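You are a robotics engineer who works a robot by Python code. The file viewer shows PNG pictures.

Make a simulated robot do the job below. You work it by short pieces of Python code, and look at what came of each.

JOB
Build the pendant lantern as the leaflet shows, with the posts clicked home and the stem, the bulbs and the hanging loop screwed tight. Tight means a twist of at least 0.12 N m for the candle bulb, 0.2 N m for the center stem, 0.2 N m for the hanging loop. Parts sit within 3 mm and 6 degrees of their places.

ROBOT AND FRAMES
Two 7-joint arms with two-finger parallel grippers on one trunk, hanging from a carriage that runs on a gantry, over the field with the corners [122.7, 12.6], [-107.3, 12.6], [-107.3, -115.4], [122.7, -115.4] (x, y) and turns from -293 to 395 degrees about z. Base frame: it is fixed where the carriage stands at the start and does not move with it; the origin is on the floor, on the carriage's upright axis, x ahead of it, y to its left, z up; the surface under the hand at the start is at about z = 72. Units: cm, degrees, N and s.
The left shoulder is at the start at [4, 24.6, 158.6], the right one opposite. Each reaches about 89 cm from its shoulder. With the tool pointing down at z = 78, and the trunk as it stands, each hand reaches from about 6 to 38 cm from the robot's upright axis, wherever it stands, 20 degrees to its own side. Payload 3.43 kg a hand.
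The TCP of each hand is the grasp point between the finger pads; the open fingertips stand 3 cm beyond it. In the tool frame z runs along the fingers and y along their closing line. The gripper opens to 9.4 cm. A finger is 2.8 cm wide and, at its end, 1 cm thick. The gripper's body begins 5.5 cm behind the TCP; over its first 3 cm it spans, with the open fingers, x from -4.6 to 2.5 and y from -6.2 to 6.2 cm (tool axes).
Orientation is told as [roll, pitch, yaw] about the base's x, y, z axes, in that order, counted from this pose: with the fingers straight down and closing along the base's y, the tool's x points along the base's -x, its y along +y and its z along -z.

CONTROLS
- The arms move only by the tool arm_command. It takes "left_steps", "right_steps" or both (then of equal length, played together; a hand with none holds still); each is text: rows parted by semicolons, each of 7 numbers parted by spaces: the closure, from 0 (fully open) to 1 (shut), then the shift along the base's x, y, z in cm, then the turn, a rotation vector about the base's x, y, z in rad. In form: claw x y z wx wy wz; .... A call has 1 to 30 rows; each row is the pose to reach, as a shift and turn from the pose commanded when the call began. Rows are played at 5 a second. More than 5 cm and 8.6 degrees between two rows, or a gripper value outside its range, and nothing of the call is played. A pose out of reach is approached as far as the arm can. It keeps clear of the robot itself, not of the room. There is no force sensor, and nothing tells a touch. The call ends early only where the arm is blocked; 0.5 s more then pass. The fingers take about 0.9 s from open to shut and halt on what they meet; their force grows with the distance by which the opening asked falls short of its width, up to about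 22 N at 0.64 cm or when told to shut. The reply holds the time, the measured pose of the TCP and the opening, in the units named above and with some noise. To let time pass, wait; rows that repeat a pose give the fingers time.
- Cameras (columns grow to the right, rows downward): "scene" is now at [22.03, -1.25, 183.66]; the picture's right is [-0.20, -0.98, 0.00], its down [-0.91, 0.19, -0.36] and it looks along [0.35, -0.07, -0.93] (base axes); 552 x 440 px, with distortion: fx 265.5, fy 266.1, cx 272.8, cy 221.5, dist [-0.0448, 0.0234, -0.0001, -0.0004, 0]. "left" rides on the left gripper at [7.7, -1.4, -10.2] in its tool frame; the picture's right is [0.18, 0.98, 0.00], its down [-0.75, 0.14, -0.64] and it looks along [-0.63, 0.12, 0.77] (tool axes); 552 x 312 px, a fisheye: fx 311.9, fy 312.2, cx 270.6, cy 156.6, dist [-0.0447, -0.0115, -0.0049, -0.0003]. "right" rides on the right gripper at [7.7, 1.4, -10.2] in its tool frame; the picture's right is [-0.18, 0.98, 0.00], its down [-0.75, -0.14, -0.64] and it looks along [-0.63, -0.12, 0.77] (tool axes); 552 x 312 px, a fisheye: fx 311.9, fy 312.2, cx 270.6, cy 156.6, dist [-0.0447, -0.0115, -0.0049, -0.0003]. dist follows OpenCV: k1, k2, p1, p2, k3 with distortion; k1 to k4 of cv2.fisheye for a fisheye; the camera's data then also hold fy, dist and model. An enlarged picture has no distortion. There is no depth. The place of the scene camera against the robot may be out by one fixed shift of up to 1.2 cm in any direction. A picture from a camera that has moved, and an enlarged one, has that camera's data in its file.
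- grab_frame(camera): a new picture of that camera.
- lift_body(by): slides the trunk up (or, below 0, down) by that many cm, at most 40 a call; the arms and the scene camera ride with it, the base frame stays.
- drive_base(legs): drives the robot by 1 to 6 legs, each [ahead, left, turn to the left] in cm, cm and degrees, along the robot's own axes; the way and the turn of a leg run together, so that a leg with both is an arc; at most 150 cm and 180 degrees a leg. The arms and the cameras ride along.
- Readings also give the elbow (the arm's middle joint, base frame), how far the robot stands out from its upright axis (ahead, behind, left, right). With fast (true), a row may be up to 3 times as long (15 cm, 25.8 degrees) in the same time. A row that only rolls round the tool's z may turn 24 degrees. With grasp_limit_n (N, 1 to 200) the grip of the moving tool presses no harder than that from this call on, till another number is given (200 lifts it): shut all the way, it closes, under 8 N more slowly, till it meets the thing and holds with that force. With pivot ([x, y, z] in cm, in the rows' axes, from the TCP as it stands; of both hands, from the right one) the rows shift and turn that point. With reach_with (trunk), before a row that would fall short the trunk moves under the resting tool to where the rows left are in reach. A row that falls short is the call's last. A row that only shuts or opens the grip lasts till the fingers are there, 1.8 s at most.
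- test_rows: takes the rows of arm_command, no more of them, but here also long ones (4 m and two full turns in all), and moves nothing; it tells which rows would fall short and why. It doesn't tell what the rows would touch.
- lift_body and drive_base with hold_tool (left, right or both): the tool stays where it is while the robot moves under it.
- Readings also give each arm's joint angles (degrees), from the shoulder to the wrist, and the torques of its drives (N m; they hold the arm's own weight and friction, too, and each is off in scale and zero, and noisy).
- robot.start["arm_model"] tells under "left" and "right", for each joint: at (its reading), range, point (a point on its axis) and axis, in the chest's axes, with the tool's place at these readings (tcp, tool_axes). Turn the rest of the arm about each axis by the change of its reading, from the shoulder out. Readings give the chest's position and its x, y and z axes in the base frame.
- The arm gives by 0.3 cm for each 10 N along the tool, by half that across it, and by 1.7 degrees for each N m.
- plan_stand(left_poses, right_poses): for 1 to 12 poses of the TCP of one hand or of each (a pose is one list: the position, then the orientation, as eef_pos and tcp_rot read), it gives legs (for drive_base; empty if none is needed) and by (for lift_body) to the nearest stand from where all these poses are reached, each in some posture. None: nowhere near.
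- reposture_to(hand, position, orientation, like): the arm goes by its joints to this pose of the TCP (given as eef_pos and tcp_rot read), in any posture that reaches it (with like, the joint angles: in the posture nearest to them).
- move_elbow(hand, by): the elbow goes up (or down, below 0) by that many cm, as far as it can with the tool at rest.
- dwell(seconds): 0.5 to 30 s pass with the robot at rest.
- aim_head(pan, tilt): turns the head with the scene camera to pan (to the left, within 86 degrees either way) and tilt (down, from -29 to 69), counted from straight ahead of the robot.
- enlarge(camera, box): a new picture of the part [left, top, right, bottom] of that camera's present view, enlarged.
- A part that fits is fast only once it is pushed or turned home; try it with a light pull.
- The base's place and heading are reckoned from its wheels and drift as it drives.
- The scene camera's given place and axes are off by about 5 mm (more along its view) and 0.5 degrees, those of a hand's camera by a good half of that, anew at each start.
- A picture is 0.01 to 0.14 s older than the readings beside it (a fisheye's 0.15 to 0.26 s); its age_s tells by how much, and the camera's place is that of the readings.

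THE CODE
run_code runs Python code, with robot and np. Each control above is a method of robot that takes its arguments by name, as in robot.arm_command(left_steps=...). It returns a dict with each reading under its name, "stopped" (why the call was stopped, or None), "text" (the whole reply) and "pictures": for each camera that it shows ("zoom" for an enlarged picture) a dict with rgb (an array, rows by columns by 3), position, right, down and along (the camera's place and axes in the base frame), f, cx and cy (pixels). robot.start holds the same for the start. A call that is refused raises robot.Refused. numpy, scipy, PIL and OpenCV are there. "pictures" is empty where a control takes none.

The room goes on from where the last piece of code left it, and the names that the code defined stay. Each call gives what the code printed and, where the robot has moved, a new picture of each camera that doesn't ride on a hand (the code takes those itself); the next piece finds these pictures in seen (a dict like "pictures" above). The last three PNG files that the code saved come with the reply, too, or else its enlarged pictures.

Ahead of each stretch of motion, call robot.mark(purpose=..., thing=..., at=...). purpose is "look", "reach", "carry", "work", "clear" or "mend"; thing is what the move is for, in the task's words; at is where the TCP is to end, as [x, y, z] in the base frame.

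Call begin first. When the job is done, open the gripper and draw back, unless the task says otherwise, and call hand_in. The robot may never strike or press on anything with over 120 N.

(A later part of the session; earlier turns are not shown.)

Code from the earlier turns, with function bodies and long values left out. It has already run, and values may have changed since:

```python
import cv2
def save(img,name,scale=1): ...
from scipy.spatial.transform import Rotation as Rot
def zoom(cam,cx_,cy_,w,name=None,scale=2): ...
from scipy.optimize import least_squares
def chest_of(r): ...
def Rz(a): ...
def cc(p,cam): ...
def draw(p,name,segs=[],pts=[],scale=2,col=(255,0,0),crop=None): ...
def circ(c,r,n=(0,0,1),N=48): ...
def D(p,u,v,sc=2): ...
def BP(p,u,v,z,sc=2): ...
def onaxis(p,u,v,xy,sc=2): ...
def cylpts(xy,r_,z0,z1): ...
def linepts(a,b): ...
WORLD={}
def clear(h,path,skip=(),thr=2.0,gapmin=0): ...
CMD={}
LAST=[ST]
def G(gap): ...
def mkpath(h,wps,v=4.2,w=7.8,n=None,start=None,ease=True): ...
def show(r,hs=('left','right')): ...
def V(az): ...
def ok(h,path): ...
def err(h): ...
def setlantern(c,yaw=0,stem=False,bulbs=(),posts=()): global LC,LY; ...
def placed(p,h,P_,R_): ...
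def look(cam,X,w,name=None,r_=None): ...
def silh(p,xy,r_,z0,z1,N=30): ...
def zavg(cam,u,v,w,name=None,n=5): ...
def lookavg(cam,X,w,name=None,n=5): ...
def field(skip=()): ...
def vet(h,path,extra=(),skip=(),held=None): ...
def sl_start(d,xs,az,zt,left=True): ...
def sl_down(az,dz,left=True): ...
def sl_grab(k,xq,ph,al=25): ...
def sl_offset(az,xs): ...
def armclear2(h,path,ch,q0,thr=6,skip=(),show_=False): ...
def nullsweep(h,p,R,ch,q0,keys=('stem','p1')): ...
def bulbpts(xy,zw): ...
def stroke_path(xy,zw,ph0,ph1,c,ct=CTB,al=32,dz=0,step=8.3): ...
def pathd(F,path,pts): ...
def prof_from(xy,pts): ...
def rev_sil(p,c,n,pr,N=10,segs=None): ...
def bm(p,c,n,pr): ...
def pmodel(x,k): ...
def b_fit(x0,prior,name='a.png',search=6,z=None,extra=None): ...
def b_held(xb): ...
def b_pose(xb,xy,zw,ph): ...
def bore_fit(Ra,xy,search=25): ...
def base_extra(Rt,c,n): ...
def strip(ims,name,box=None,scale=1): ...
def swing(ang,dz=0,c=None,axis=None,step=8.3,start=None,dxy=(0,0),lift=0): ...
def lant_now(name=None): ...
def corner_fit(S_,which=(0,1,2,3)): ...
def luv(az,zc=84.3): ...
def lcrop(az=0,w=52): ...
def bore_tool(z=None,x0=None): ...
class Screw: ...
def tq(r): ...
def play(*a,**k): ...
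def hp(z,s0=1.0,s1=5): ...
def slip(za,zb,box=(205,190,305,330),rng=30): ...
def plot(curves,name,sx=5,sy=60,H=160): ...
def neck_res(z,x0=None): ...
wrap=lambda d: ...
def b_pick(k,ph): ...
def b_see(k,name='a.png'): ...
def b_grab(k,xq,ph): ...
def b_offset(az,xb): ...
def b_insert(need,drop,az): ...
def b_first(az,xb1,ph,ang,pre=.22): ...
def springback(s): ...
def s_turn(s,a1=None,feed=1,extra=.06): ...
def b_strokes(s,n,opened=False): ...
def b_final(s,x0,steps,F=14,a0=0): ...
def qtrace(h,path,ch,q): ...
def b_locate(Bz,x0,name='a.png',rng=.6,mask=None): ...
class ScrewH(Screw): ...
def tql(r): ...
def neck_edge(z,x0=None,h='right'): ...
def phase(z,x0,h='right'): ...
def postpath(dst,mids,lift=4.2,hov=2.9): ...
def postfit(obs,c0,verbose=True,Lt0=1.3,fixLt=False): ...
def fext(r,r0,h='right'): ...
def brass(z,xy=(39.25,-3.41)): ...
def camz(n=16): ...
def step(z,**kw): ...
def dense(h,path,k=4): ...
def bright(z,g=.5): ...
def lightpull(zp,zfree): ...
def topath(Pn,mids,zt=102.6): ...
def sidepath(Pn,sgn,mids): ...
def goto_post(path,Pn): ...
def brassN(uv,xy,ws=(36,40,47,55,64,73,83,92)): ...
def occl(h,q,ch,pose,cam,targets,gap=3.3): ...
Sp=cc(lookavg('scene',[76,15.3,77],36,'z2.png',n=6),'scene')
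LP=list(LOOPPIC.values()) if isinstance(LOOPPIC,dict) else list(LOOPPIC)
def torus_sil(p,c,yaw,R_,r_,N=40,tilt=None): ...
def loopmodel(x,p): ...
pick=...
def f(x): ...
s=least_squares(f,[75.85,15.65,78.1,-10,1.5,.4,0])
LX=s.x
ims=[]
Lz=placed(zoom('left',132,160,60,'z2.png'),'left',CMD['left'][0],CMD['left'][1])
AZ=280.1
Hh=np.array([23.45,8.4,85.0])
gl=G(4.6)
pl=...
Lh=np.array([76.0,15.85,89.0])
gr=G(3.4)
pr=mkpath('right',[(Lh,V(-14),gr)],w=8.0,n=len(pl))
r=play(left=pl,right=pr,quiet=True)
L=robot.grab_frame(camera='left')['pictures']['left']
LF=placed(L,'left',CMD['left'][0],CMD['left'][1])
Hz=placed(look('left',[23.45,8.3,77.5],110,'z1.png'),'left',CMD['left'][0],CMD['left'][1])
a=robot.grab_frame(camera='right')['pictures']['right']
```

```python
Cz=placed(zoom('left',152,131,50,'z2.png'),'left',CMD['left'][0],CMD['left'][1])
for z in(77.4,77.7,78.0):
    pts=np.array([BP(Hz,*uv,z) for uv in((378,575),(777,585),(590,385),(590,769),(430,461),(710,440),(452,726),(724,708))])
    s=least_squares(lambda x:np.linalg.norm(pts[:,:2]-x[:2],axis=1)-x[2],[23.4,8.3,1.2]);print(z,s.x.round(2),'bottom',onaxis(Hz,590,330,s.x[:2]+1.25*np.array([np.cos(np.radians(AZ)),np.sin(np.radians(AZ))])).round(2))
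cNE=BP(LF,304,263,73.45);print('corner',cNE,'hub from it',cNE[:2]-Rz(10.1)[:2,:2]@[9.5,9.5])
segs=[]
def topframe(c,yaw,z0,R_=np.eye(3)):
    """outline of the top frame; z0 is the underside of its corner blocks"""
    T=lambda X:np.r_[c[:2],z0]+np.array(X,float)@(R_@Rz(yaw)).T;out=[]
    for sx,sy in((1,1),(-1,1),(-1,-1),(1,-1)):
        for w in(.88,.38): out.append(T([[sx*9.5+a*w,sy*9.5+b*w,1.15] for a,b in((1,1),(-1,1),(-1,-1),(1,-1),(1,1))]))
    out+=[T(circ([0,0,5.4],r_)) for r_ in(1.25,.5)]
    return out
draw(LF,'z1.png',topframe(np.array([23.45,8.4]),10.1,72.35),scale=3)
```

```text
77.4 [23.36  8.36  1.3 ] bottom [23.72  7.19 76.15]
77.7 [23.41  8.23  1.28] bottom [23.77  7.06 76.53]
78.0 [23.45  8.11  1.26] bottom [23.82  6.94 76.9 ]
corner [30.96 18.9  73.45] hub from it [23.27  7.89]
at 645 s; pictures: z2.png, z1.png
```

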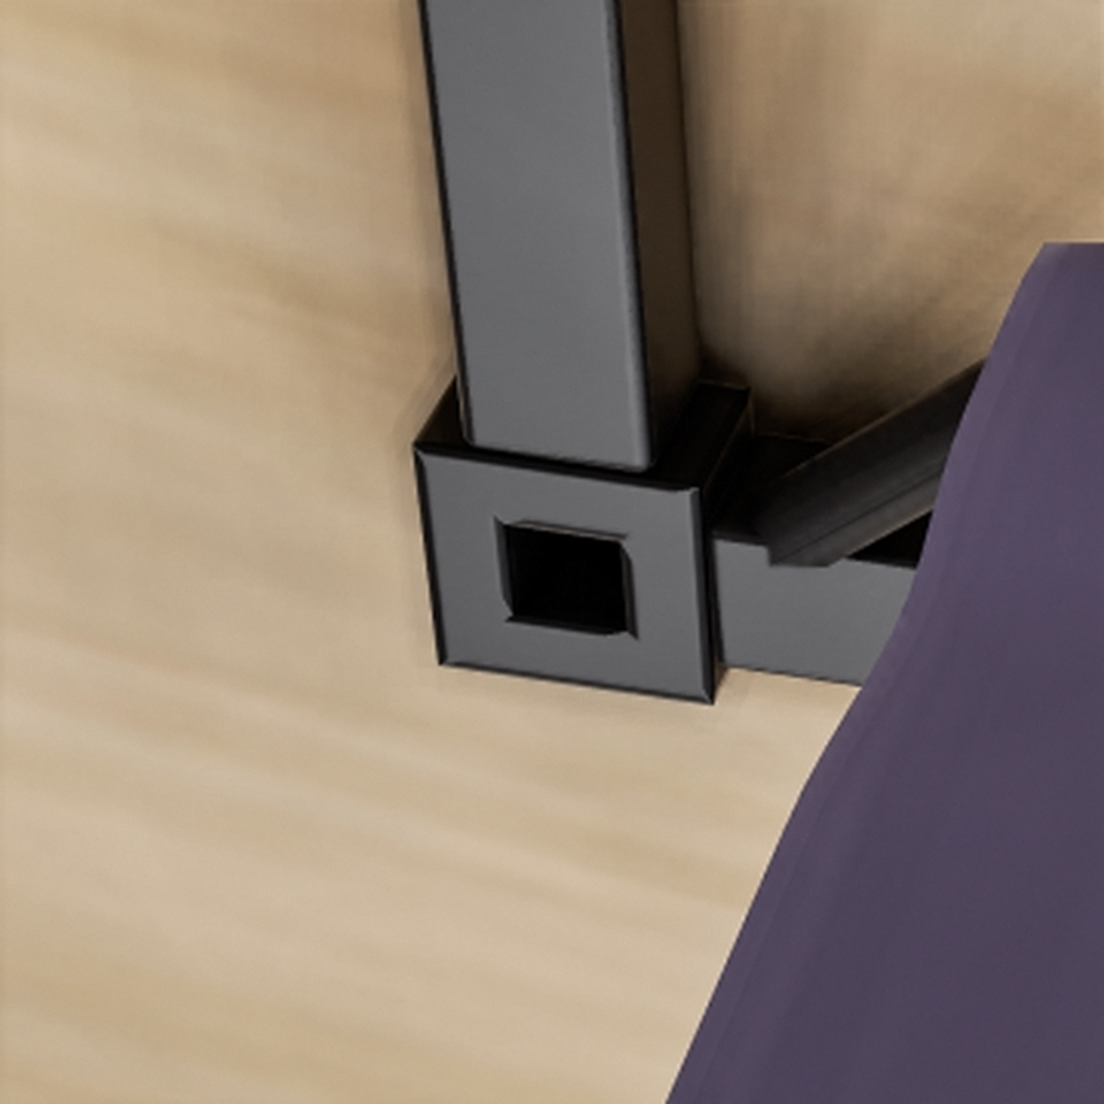

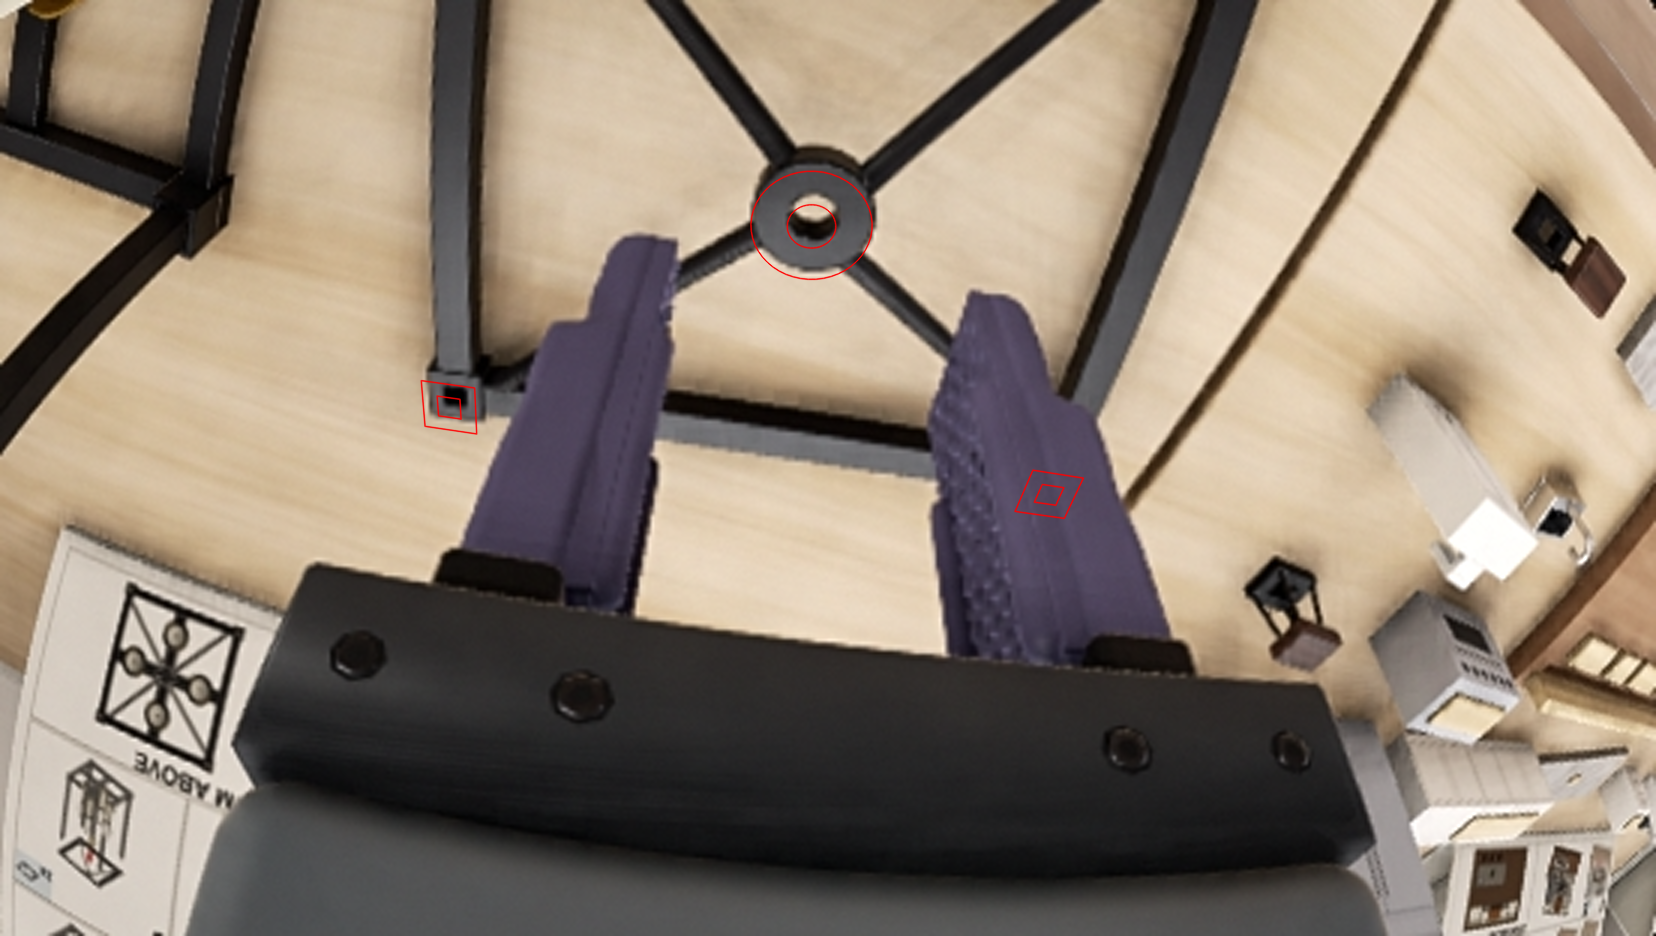

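```python
Hg=np.array([23.42,8.2,78.4]);Rt=V(AZ)
path=[(Hg+[0,.08,5.0],Rt,G(5)),(Hg+[0,0,2.4],Rt,G(5)),(Hg+[0,0,.7],Rt,G(5)),(Hg,Rt,G(5))]
r=play(left=path,quiet=True);print(tql(r))
assert abs(err('left')[2])<.3
L0=robot.grab_frame(camera='left')['pictures']['left']
r=play(left=[(Hg,Rt,1.0)],quiet=True,grasp_limit_n=200);print(tql(r));show(r,['left'])
L=robot.grab_frame(camera='left')['pictures']['left'];save(np.concatenate([L0['rgb'],L['rgb']],0),'l.png',2)
Hz=placed(zoom('left',272,125,150,'z1.png'),'left',CMD['left'][0],CMD['left'][1])
```

```text
([5.75, 0.41, 0.35, 3.81, -0.07, -0.07, 0.07], [-0.21, -0.1, 0.03], 5.0, [-2, 13, -39, 49, -12, -39, 58])
([7.0, 1.63, 0.7, 3.29, 0.31, -0.05, 0.13], [-0.1, 0.06, 0.08], 3.74, [-2, 13, -39, 50, -12, -39, 58])
l t 647.8 pos [23.32, 8.26, 78.48] err [-0.1   0.06  0.08] [ 0.3  -0.56 -0.4 ] gap 3.74 q [-1.9, 12.9, -39.2, 49.6, -11.5, -38.7, 57.7] tau [7.0, 1.63, 0.7, 3.29, 0.31, -0.05, 0.13]
at 648 s; pictures: scene, l.png, z1.png
```

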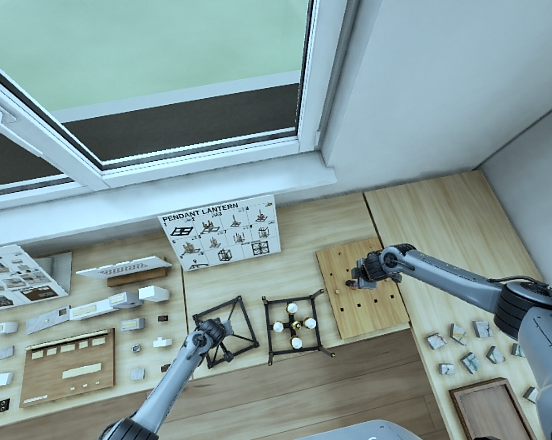

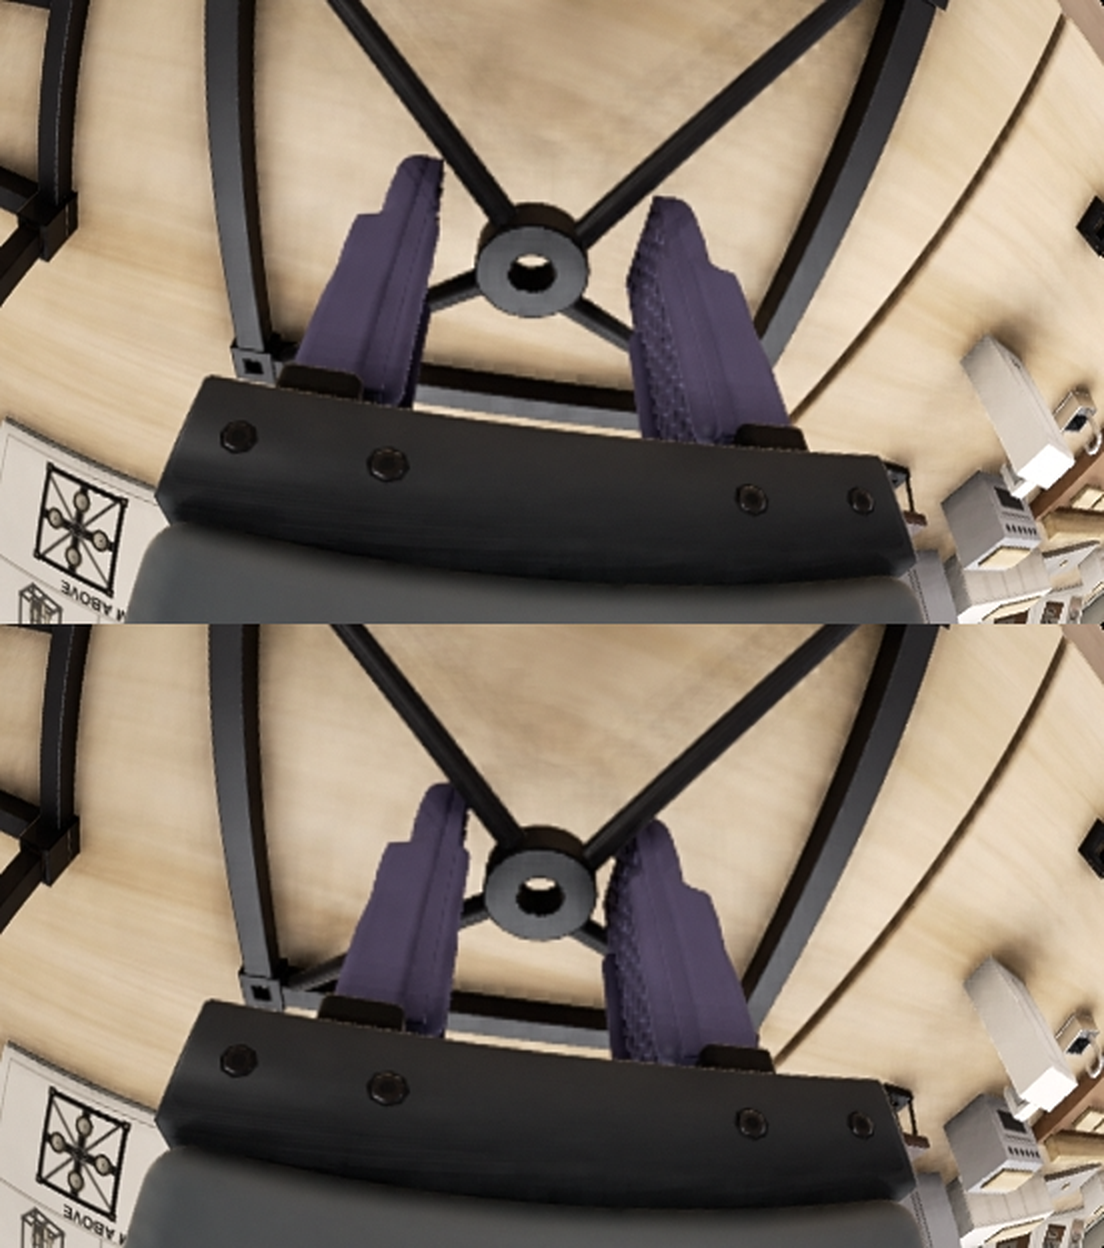

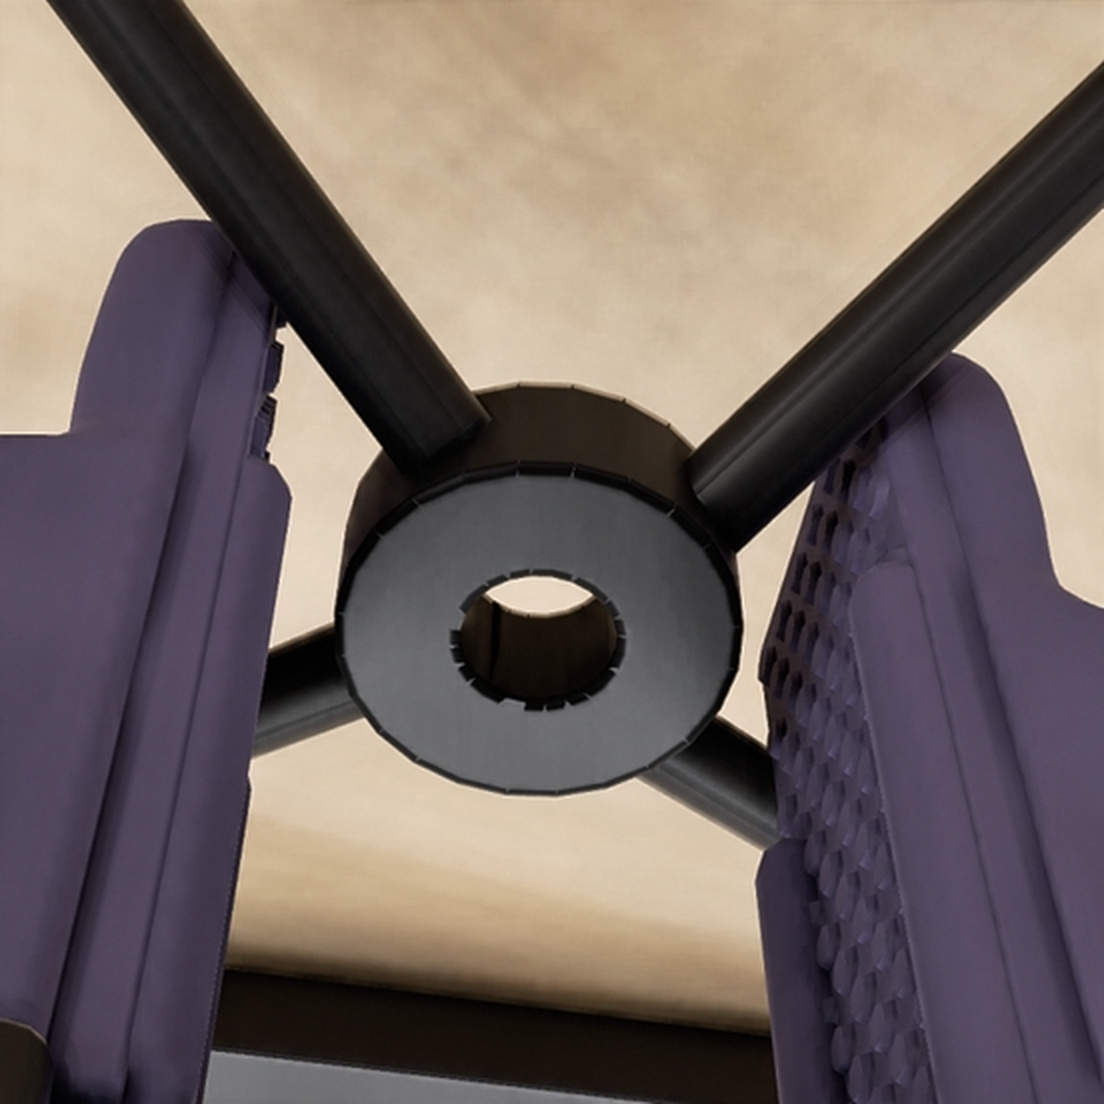

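```python
Cz0=zavg('left',131,184,50,n=3);Hz0=zavg('left',272,135,80,n=3)
Pg_,Rg_=CMD['left'][0].copy(),CMD['left'][1].copy()
Sg=cc(lookavg('scene',[23.4,8.14,75],100,'z1.png',n=4),'scene')
cs_=[np.r_[Rz(10.1)[:2,:2]@np.array(s)*9.5+Pg_[:2],0] for s in((1,1),(-1,1),(-1,-1),(1,-1))]
fp=np.concatenate([linepts(cs_[i]+[0,0,72.4],cs_[i-1]+[0,0,72.4]) for i in range(4)]+[linepts(c_+[0,0,73],np.r_[Pg_[:2],76.6]) for c_ in cs_])
FP=(fp-Pg_)@Rg_
WORLD.pop('top',None);WORLD['stem']=np.r_[cylpts((49.66,4.85),.7,77,101.2),cylpts((49.66,4.85),.4,101.2,103.3),cylpts((49.66,4.85),1.4,93.5,96)]
AZ1=270-5.55;T1=np.array([49.66,4.88,105.7])
wps=[(Pg_+[0,0,8],V(AZ-3),1),([23.6,7.7,97],V(AZ-9),1),([25,7.3,106.5],V(AZ-13),1),([30,6.7,111.2],V(AZ1),1),([41,5.7,111.6],V(AZ1),1),([47.6,5.07,109.9],V(AZ1),1),(T1+[-.1,0,1.9],V(AZ1),1)]
st=(Pg_+[0,0,1.0],Rg_,1)
path=[st]+mkpath('left',wps,start=st,v=3.4,ease=False)+[(T1+[0,0,.7],V(AZ1),1),(T1,V(AZ1),1)]
print(vet('left',path,extra=[(T1-[0,0,3.5],V(AZ1),1)]))
F=field(());print(pathd(F,dense('left',path,2),FP).round(1).tolist());print(np.array([q[0] for q in path]).round(1).tolist())
print(qtrace('left',path,chest_of(LAST[0]),LAST[0]['left_joint angles']).round()[::2])
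```

```text
20 rows {'stem': (-0.4, 't2', 19)} ({}, [-4.0, 3.0, -54.0, 96.0, -35.0, -93.0, 85.0], 0.0) 
every row is in reach
True
[0.8999999761581421, 1.399999976158142, 3.0, 4.699999809265137, 5.400000095367432, 5.400000095367432, 5.400000095367432, 5.400000095367432, 5.400000095367432, 5.400000095367432, 5.400000095367432, 5.400000095367432, 5.400000095367432, 5.400000095367432, 5.300000190734863, 5.199999809265137, 5.0, 5.300000190734863, 5.300000190734863, 5.699999809265137, 5.800000190734863, 6.400000095367432, 6.5, 6.800000190734863, 6.900000095367432, 5.699999809265137, 4.300000190734863, 3.0, 2.0999999046325684, 2.200000047683716, 2.9000000953674316, 4.199999809265137, 4.900000095367432, 4.300000190734863, 3.200000047683716, 2.0999999046325684, 1.5, 1.0, 0.699999988079071, 0.4000000059604645]
[[23.4, 8.2, 79.4], [23.4, 8.2, 82.7], [23.4, 8.2, 85.9], [23.4, 8.1, 89.2], [23.5, 8.0, 92.4], [23.6, 7.8, 95.7], [23.7, 7.6, 98.9], [24.1, 7.5, 102.2], [24.7, 7.4, 105.4], [26.0, 7.1, 108.3], [28.3, 6.9, 110.6], [31.4, 6.6, 111.3], [34.7, 6.3, 111.5], [37.9, 6.0, 111.6], [41.2, 5.7, 111.6], [44.4, 5.4, 111.1], [47.4, 5.1, 110.0], [49.6, 4.9, 107.6], [49.7, 4.9, 106.4], [49.7, 4.9, 105.7]]
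[[  -3.   14.  -39.   53.  -12.  -42.   58.]
 [ -10.   20.  -35.   75.  -17.  -53.   61.]
 [ -16.   24.  -29.   92.  -26.  -63.   63.]
 [ -22.   21.  -20.  105.  -39.  -73.   65.]
 [ -28.    7.   -6.  116.  -53.  -86.   60.]
 [ -31.   -1.   -8.  125.  -49.  -96.   51.]
 [ -26.    3.  -22.  122.  -45. -100.   61.]
 [ -19.    3.  -36.  116.  -42. -102.   71.]
 [ -10.    2.  -47.  106.  -38. -100.   80.]
 [  -4.    2.  -54.   98.  -36.  -94.   84.]]
at 648 s; pictures: scene, z1.png
```

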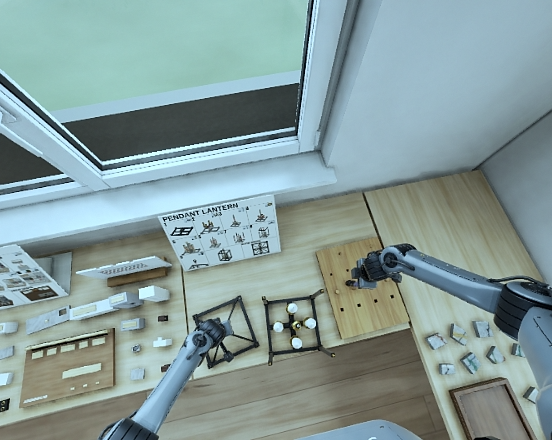

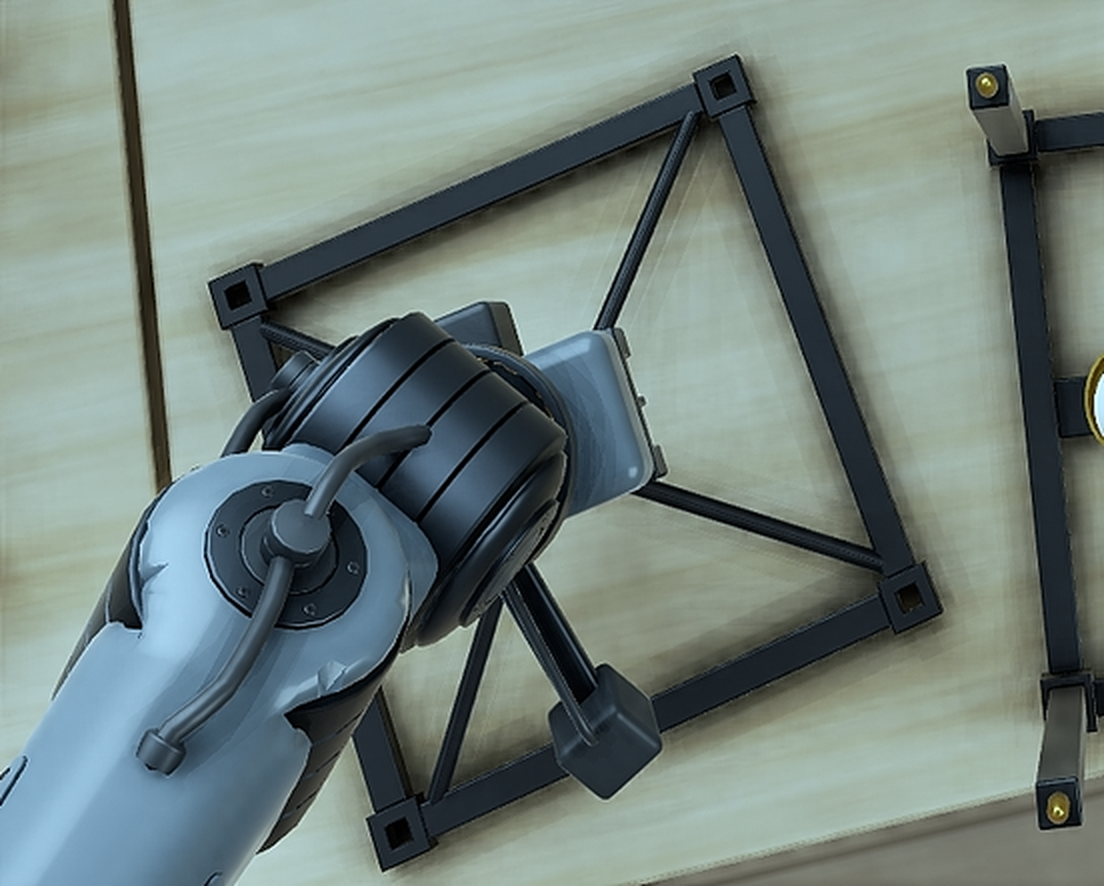

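```python
robot.mark(purpose='carry',thing='top frame',at=[49.66,4.88,102.9])
t0L=np.array(LAST[0]['left_joint torques'])
r=play(left=path[:2],quiet=True);print(tql(r),fext(r,t0L,'left').round(1))
Cz1=zavg('left',131,184,50,n=3);Hz1=zavg('left',272,135,80,n=3)
strip([Cz0,Cz1],'z1.png',None,1);strip([Hz0,Hz1],'z2.png',None,1)
L1=robot.grab_frame(camera='left')['pictures']['left'];save(np.concatenate([L['rgb'],L1['rgb']],0),'l.png',2)
```

```text
([7.73, 0.37, 1.09, 5.69, 0.05, 0.17, -0.03], [-0.22, -0.08, 0.29], 3.74, [-7, 19, -39, 66, -15, -47, 62]) [-0.5  1.5 -9.3 -0.3  0.1  0.1]
at 649 s; pictures: scene, z1.png, z2.png, l.png
```

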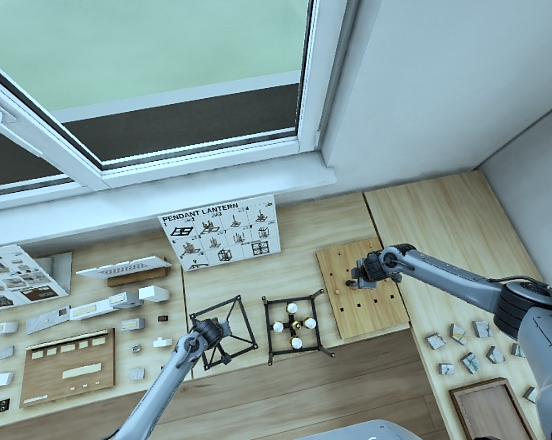

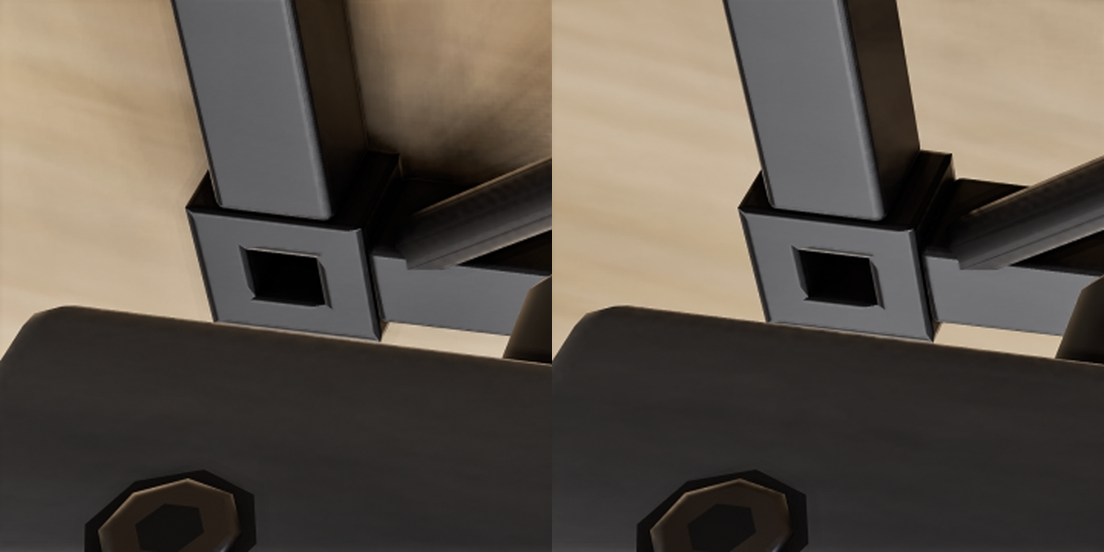

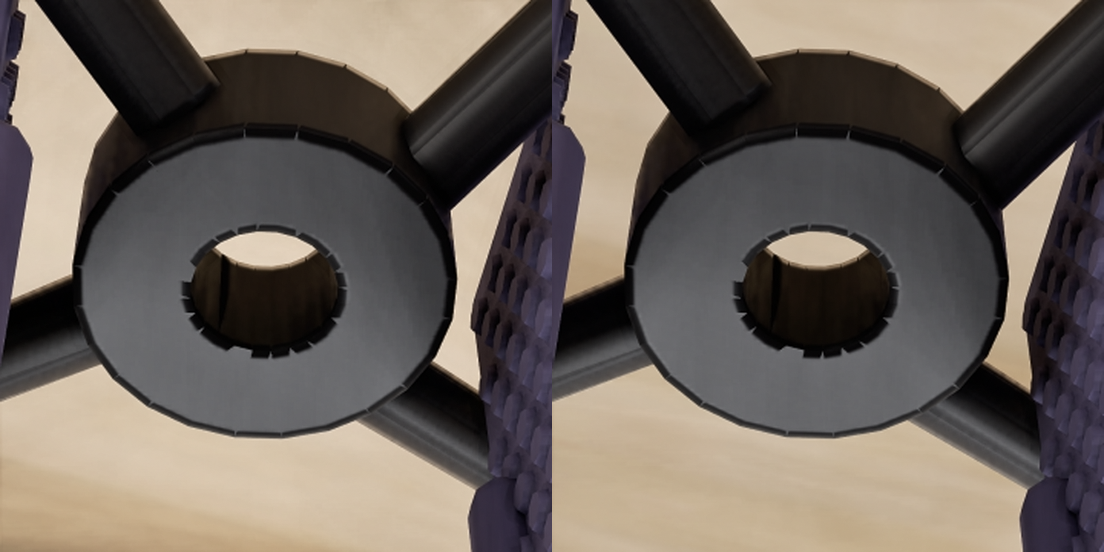

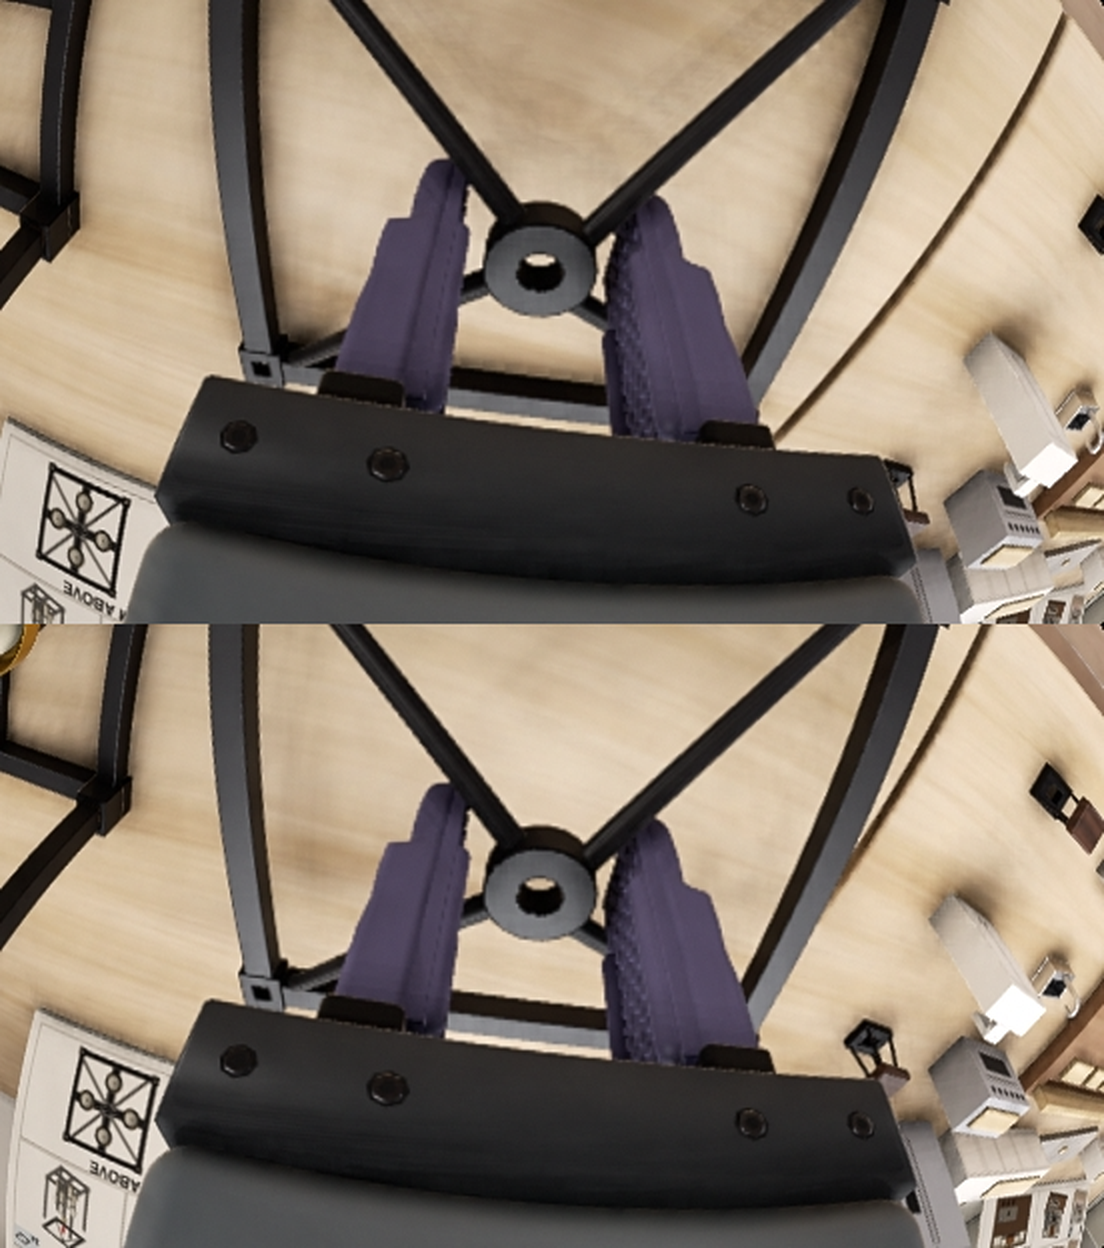

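```python
cs=dict(NE=(723,88),NW=(237,296),SE=(910,597),SW=(399,834))
TC={k:BP(Sg,*v,73.45) for k,v in cs.items()};tc=np.mean(list(TC.values()),0)
e=(TC['NE']-TC['NW']+TC['SE']-TC['SW'])/2;n=(TC['NE']-TC['SE']+TC['NW']-TC['SW'])/2;yf=(np.degrees(np.arctan2(e[1],e[0]))+np.degrees(np.arctan2(-n[0],n[1])))/2
print(tc,np.linalg.norm(e),np.linalg.norm(n),yf)
AZ1=AZ+(-5.55-yf);T1=np.r_[np.array([49.61,4.63])+(Pg_[:2]-tc[:2]),105.8];print(AZ1,T1)
p=CMD['left'][0]
wps=[([23.45,8.1,88],V(AZ-3),1),([23.6,7.7,97],V(AZ-9),1),([25,7.3,106.5],V(AZ-13),1),([30,6.7,111.2],V(AZ1),1),([41,5.7,111.6],V(AZ1),1),([47.6,5.07,110.0],V(AZ1),1),(T1+[-.1,0,2.0],V(AZ1),1)]
st=(p+[0,0,1.8],V(AZ-.5),1)
path=[st]+mkpath('left',wps,start=st,v=3.4,ease=False)+[(T1+[0,0,.7],V(AZ1),1),(T1,V(AZ1),1)]
t=ok('left',path+[(T1-[0,0,3.5],V(AZ1),1)]);print(t,pathd(F,dense('left',path,2),FP).round(1).tolist());assert 'every row' in t
r=play(left=path,quiet=True);print(tql(r));show(r,['left'])
S1=cc(lookavg('scene',np.r_[LC,99],100,'z1.png',n=6),'scene')
L1=robot.grab_frame(camera='left')['pictures']['left'];save(L1['rgb'],'l.png',2)
Hz1=zavg('left',272,115,110,'z2.png',n=3)
```

```text
[23.35  8.01 73.45] 18.985584521022282 18.92491732807497 10.921920455809687
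263.6280795441903 [ 49.68   4.82 105.8 ]
every row is in reach [5.300000190734863, 5.400000095367432, 5.300000190734863, 5.300000190734863, 5.300000190734863, 5.300000190734863, 5.300000190734863, 5.300000190734863, 5.400000095367432, 5.400000095367432, 5.300000190734863, 5.300000190734863, 5.099999904632568, 5.099999904632568, 5.300000190734863, 5.599999904632568, 5.699999809265137, 6.199999809265137, 6.300000190734863, 6.800000190734863, 6.900000095367432, 6.199999809265137, 4.699999809265137, 3.299999952316284, 2.299999952316284, 2.0999999046325684, 2.700000047683716, 4.0, 5.099999904632568, 4.400000095367432, 3.299999952316284, 2.299999952316284, 1.7000000476837158, 1.100000023841858, 0.800000011920929, 0.5]
([7.17, -7.93, -0.49, 8.31, -0.17, 0.03, 0.03], [-0.05, 0.11, 0.03], 3.74, [-3, 0, -50, 94, -57, -93, 101])
l t 652.9 pos [49.63, 4.93, 105.83] err [-0.05  0.11  0.03] [ 0.08 -0.21  0.07] gap 3.74 q [-3.1, -0.3, -50.0, 93.6, -57.0, -93.0, 101.0] tau [7.17, -7.93, -0.49, 8.31, -0.17, 0.03, 0.03]
at 653 s; pictures: scene, z1.png, l.png, z2.png
```

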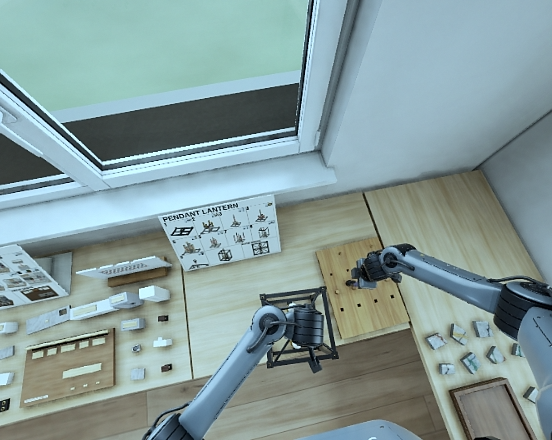

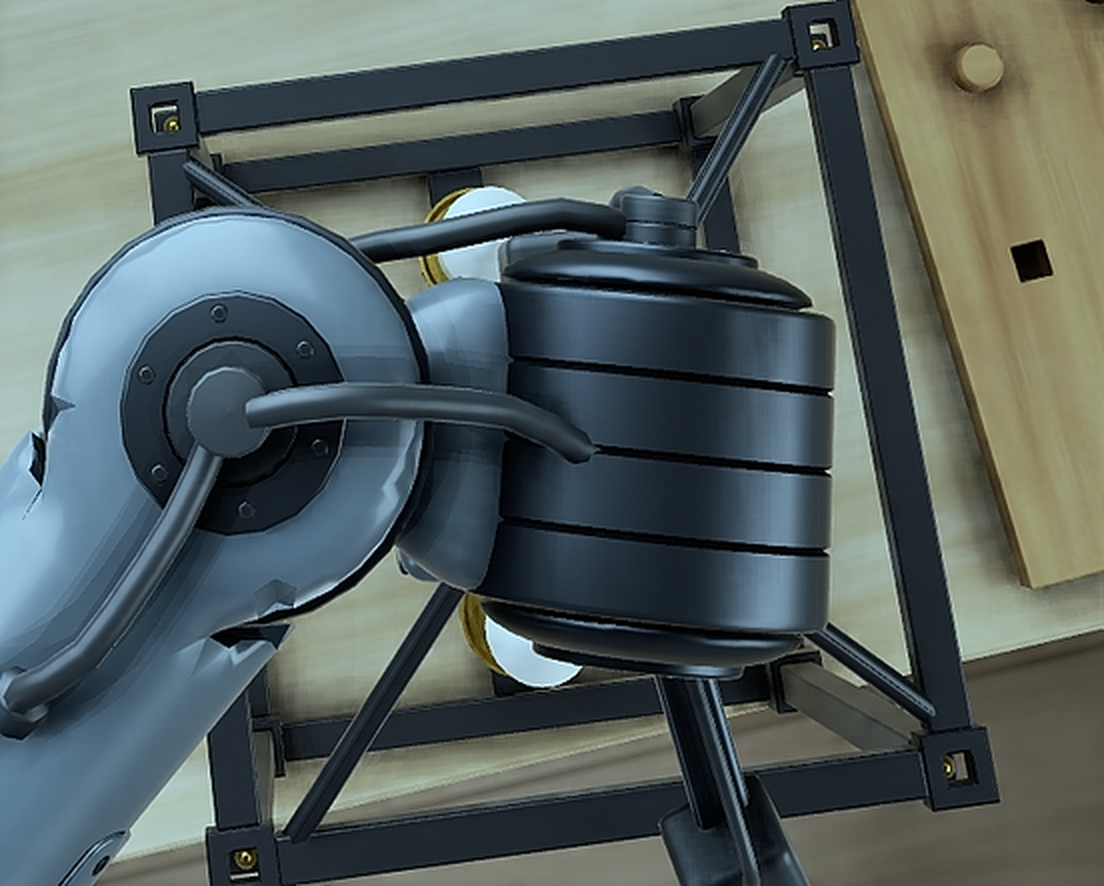

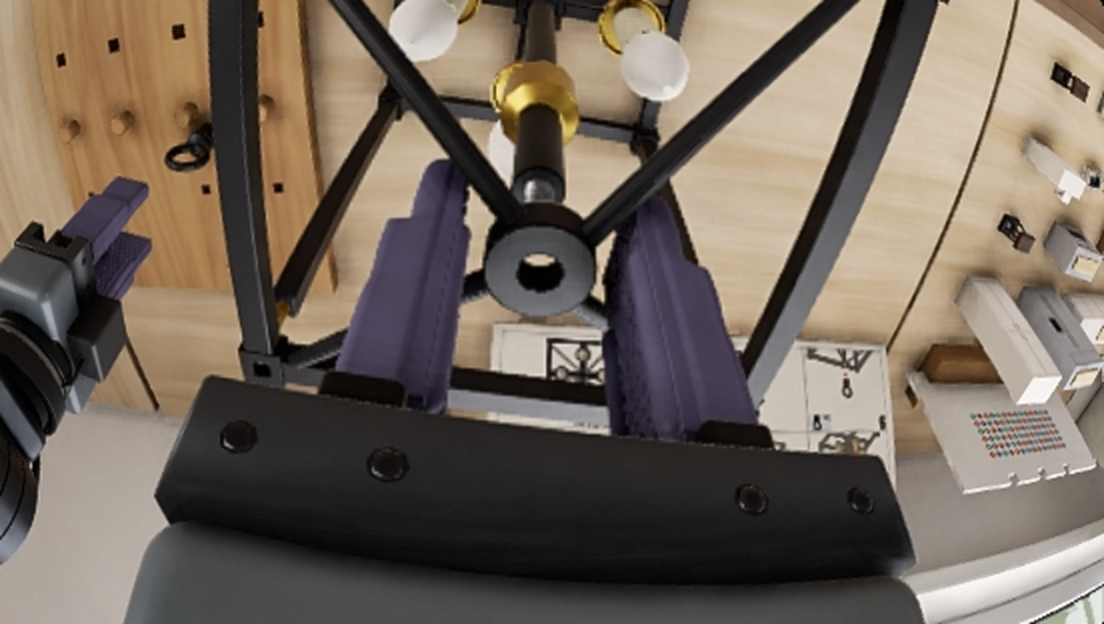

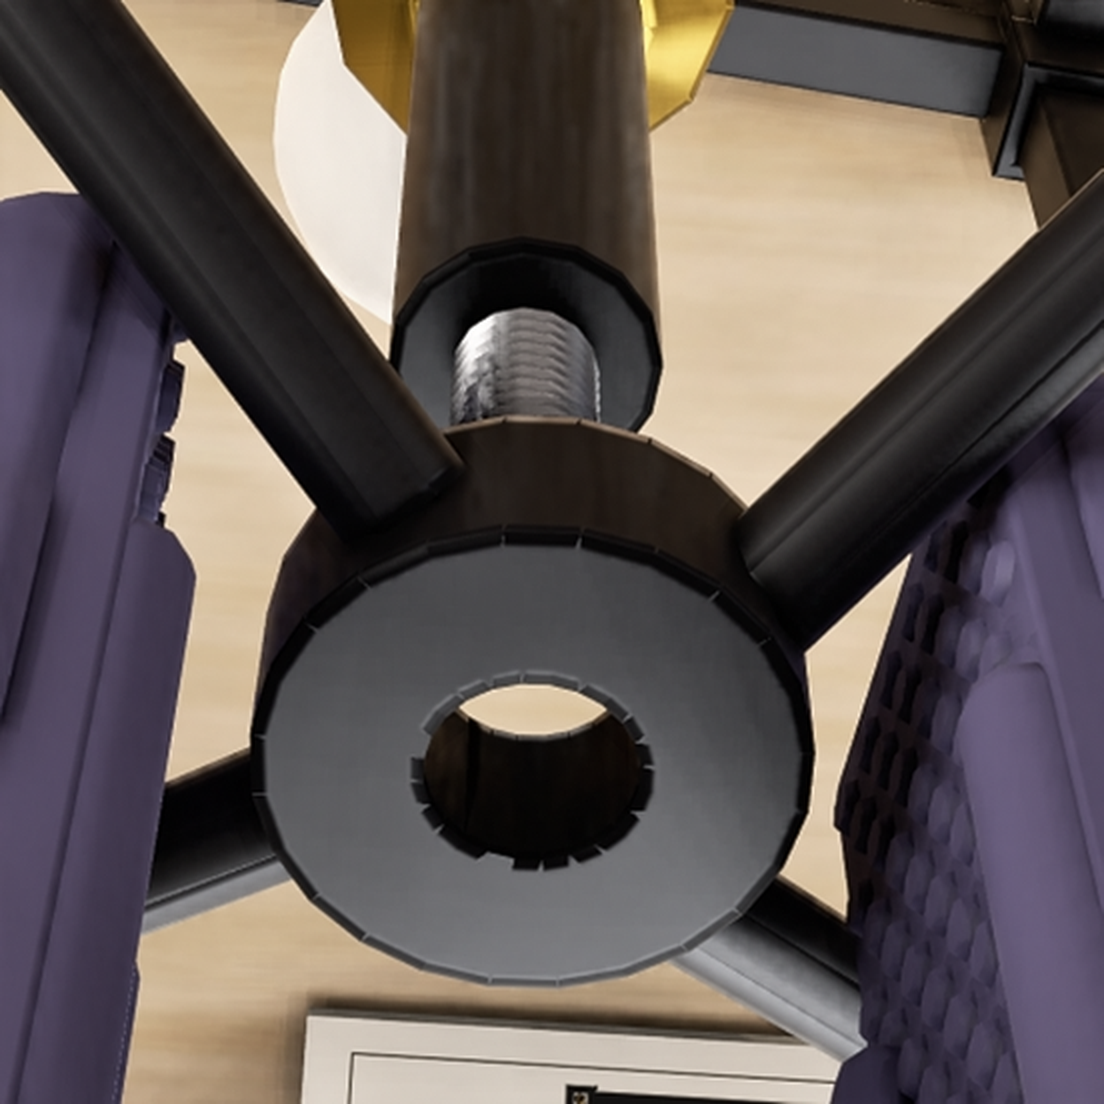

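```python
PIN={'NW':(41.05,15.02),'NE':(60.01,13.16),'SE':(58.16,-5.73),'SW':(39.21,-3.91)}
def cornerviews(zt):
    out={}
    for k,v in PIN.items(): out[k]=cc(lookavg('scene',np.r_[v,zt],18,n=6),'scene')
    return out
def cornerfit(CV,zt,name='z1.png'):
    res={};ims=[]
    for k,p in CV.items():
        def model(x,_):
            o=[]
            for a in range(4):
                Rr=Rz(-5.55+90*a);o.append((np.r_[x,zt]+np.array([[.88,t,0] for t in np.linspace(-.8,.8,12)])@Rr.T,np.ones(12,bool)));o.append((np.r_[x,zt]+np.array([[.39,t,0] for t in np.linspace(-.28,.28,8)])@Rr.T,np.ones(8,bool)))
            return o
        res[k]=np.array(PIN[k]);segs=[np.r_[res[k],zt]+np.array([[a*w,b*w,0] for a,b in((1,1),(-1,1),(-1,-1),(1,-1),(1,1))])@Rz(-5.55).T for w in(.88,.39)]
        ims.append(draw(p,None,segs+[circ(np.r_[PIN[k],98.2],.11)],scale=3,crop=(553,387,1103,937)))
    save(np.concatenate([np.concatenate(ims[:2],1),np.concatenate([ims[3],ims[2]],1)],0),name)
CV=cornerviews(100.2);cornerfit(CV,100.85);print(CV['NW']['rgb'].shape,CV['NW']['f'])
raw=[cv2.resize(bright(CV[k],.7),None,fx=3,fy=3,interpolation=cv2.INTER_CUBIC)[387:937,553:1103] for k in('NW','NE','SW','SE')]
save(np.concatenate([np.concatenate(raw[:2],1),np.concatenate(raw[2:],1)],0),'z2.png')
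```

```text
(443, 552, 3) 4075.8
at 653 s; pictures: z1.png, z2.png
```

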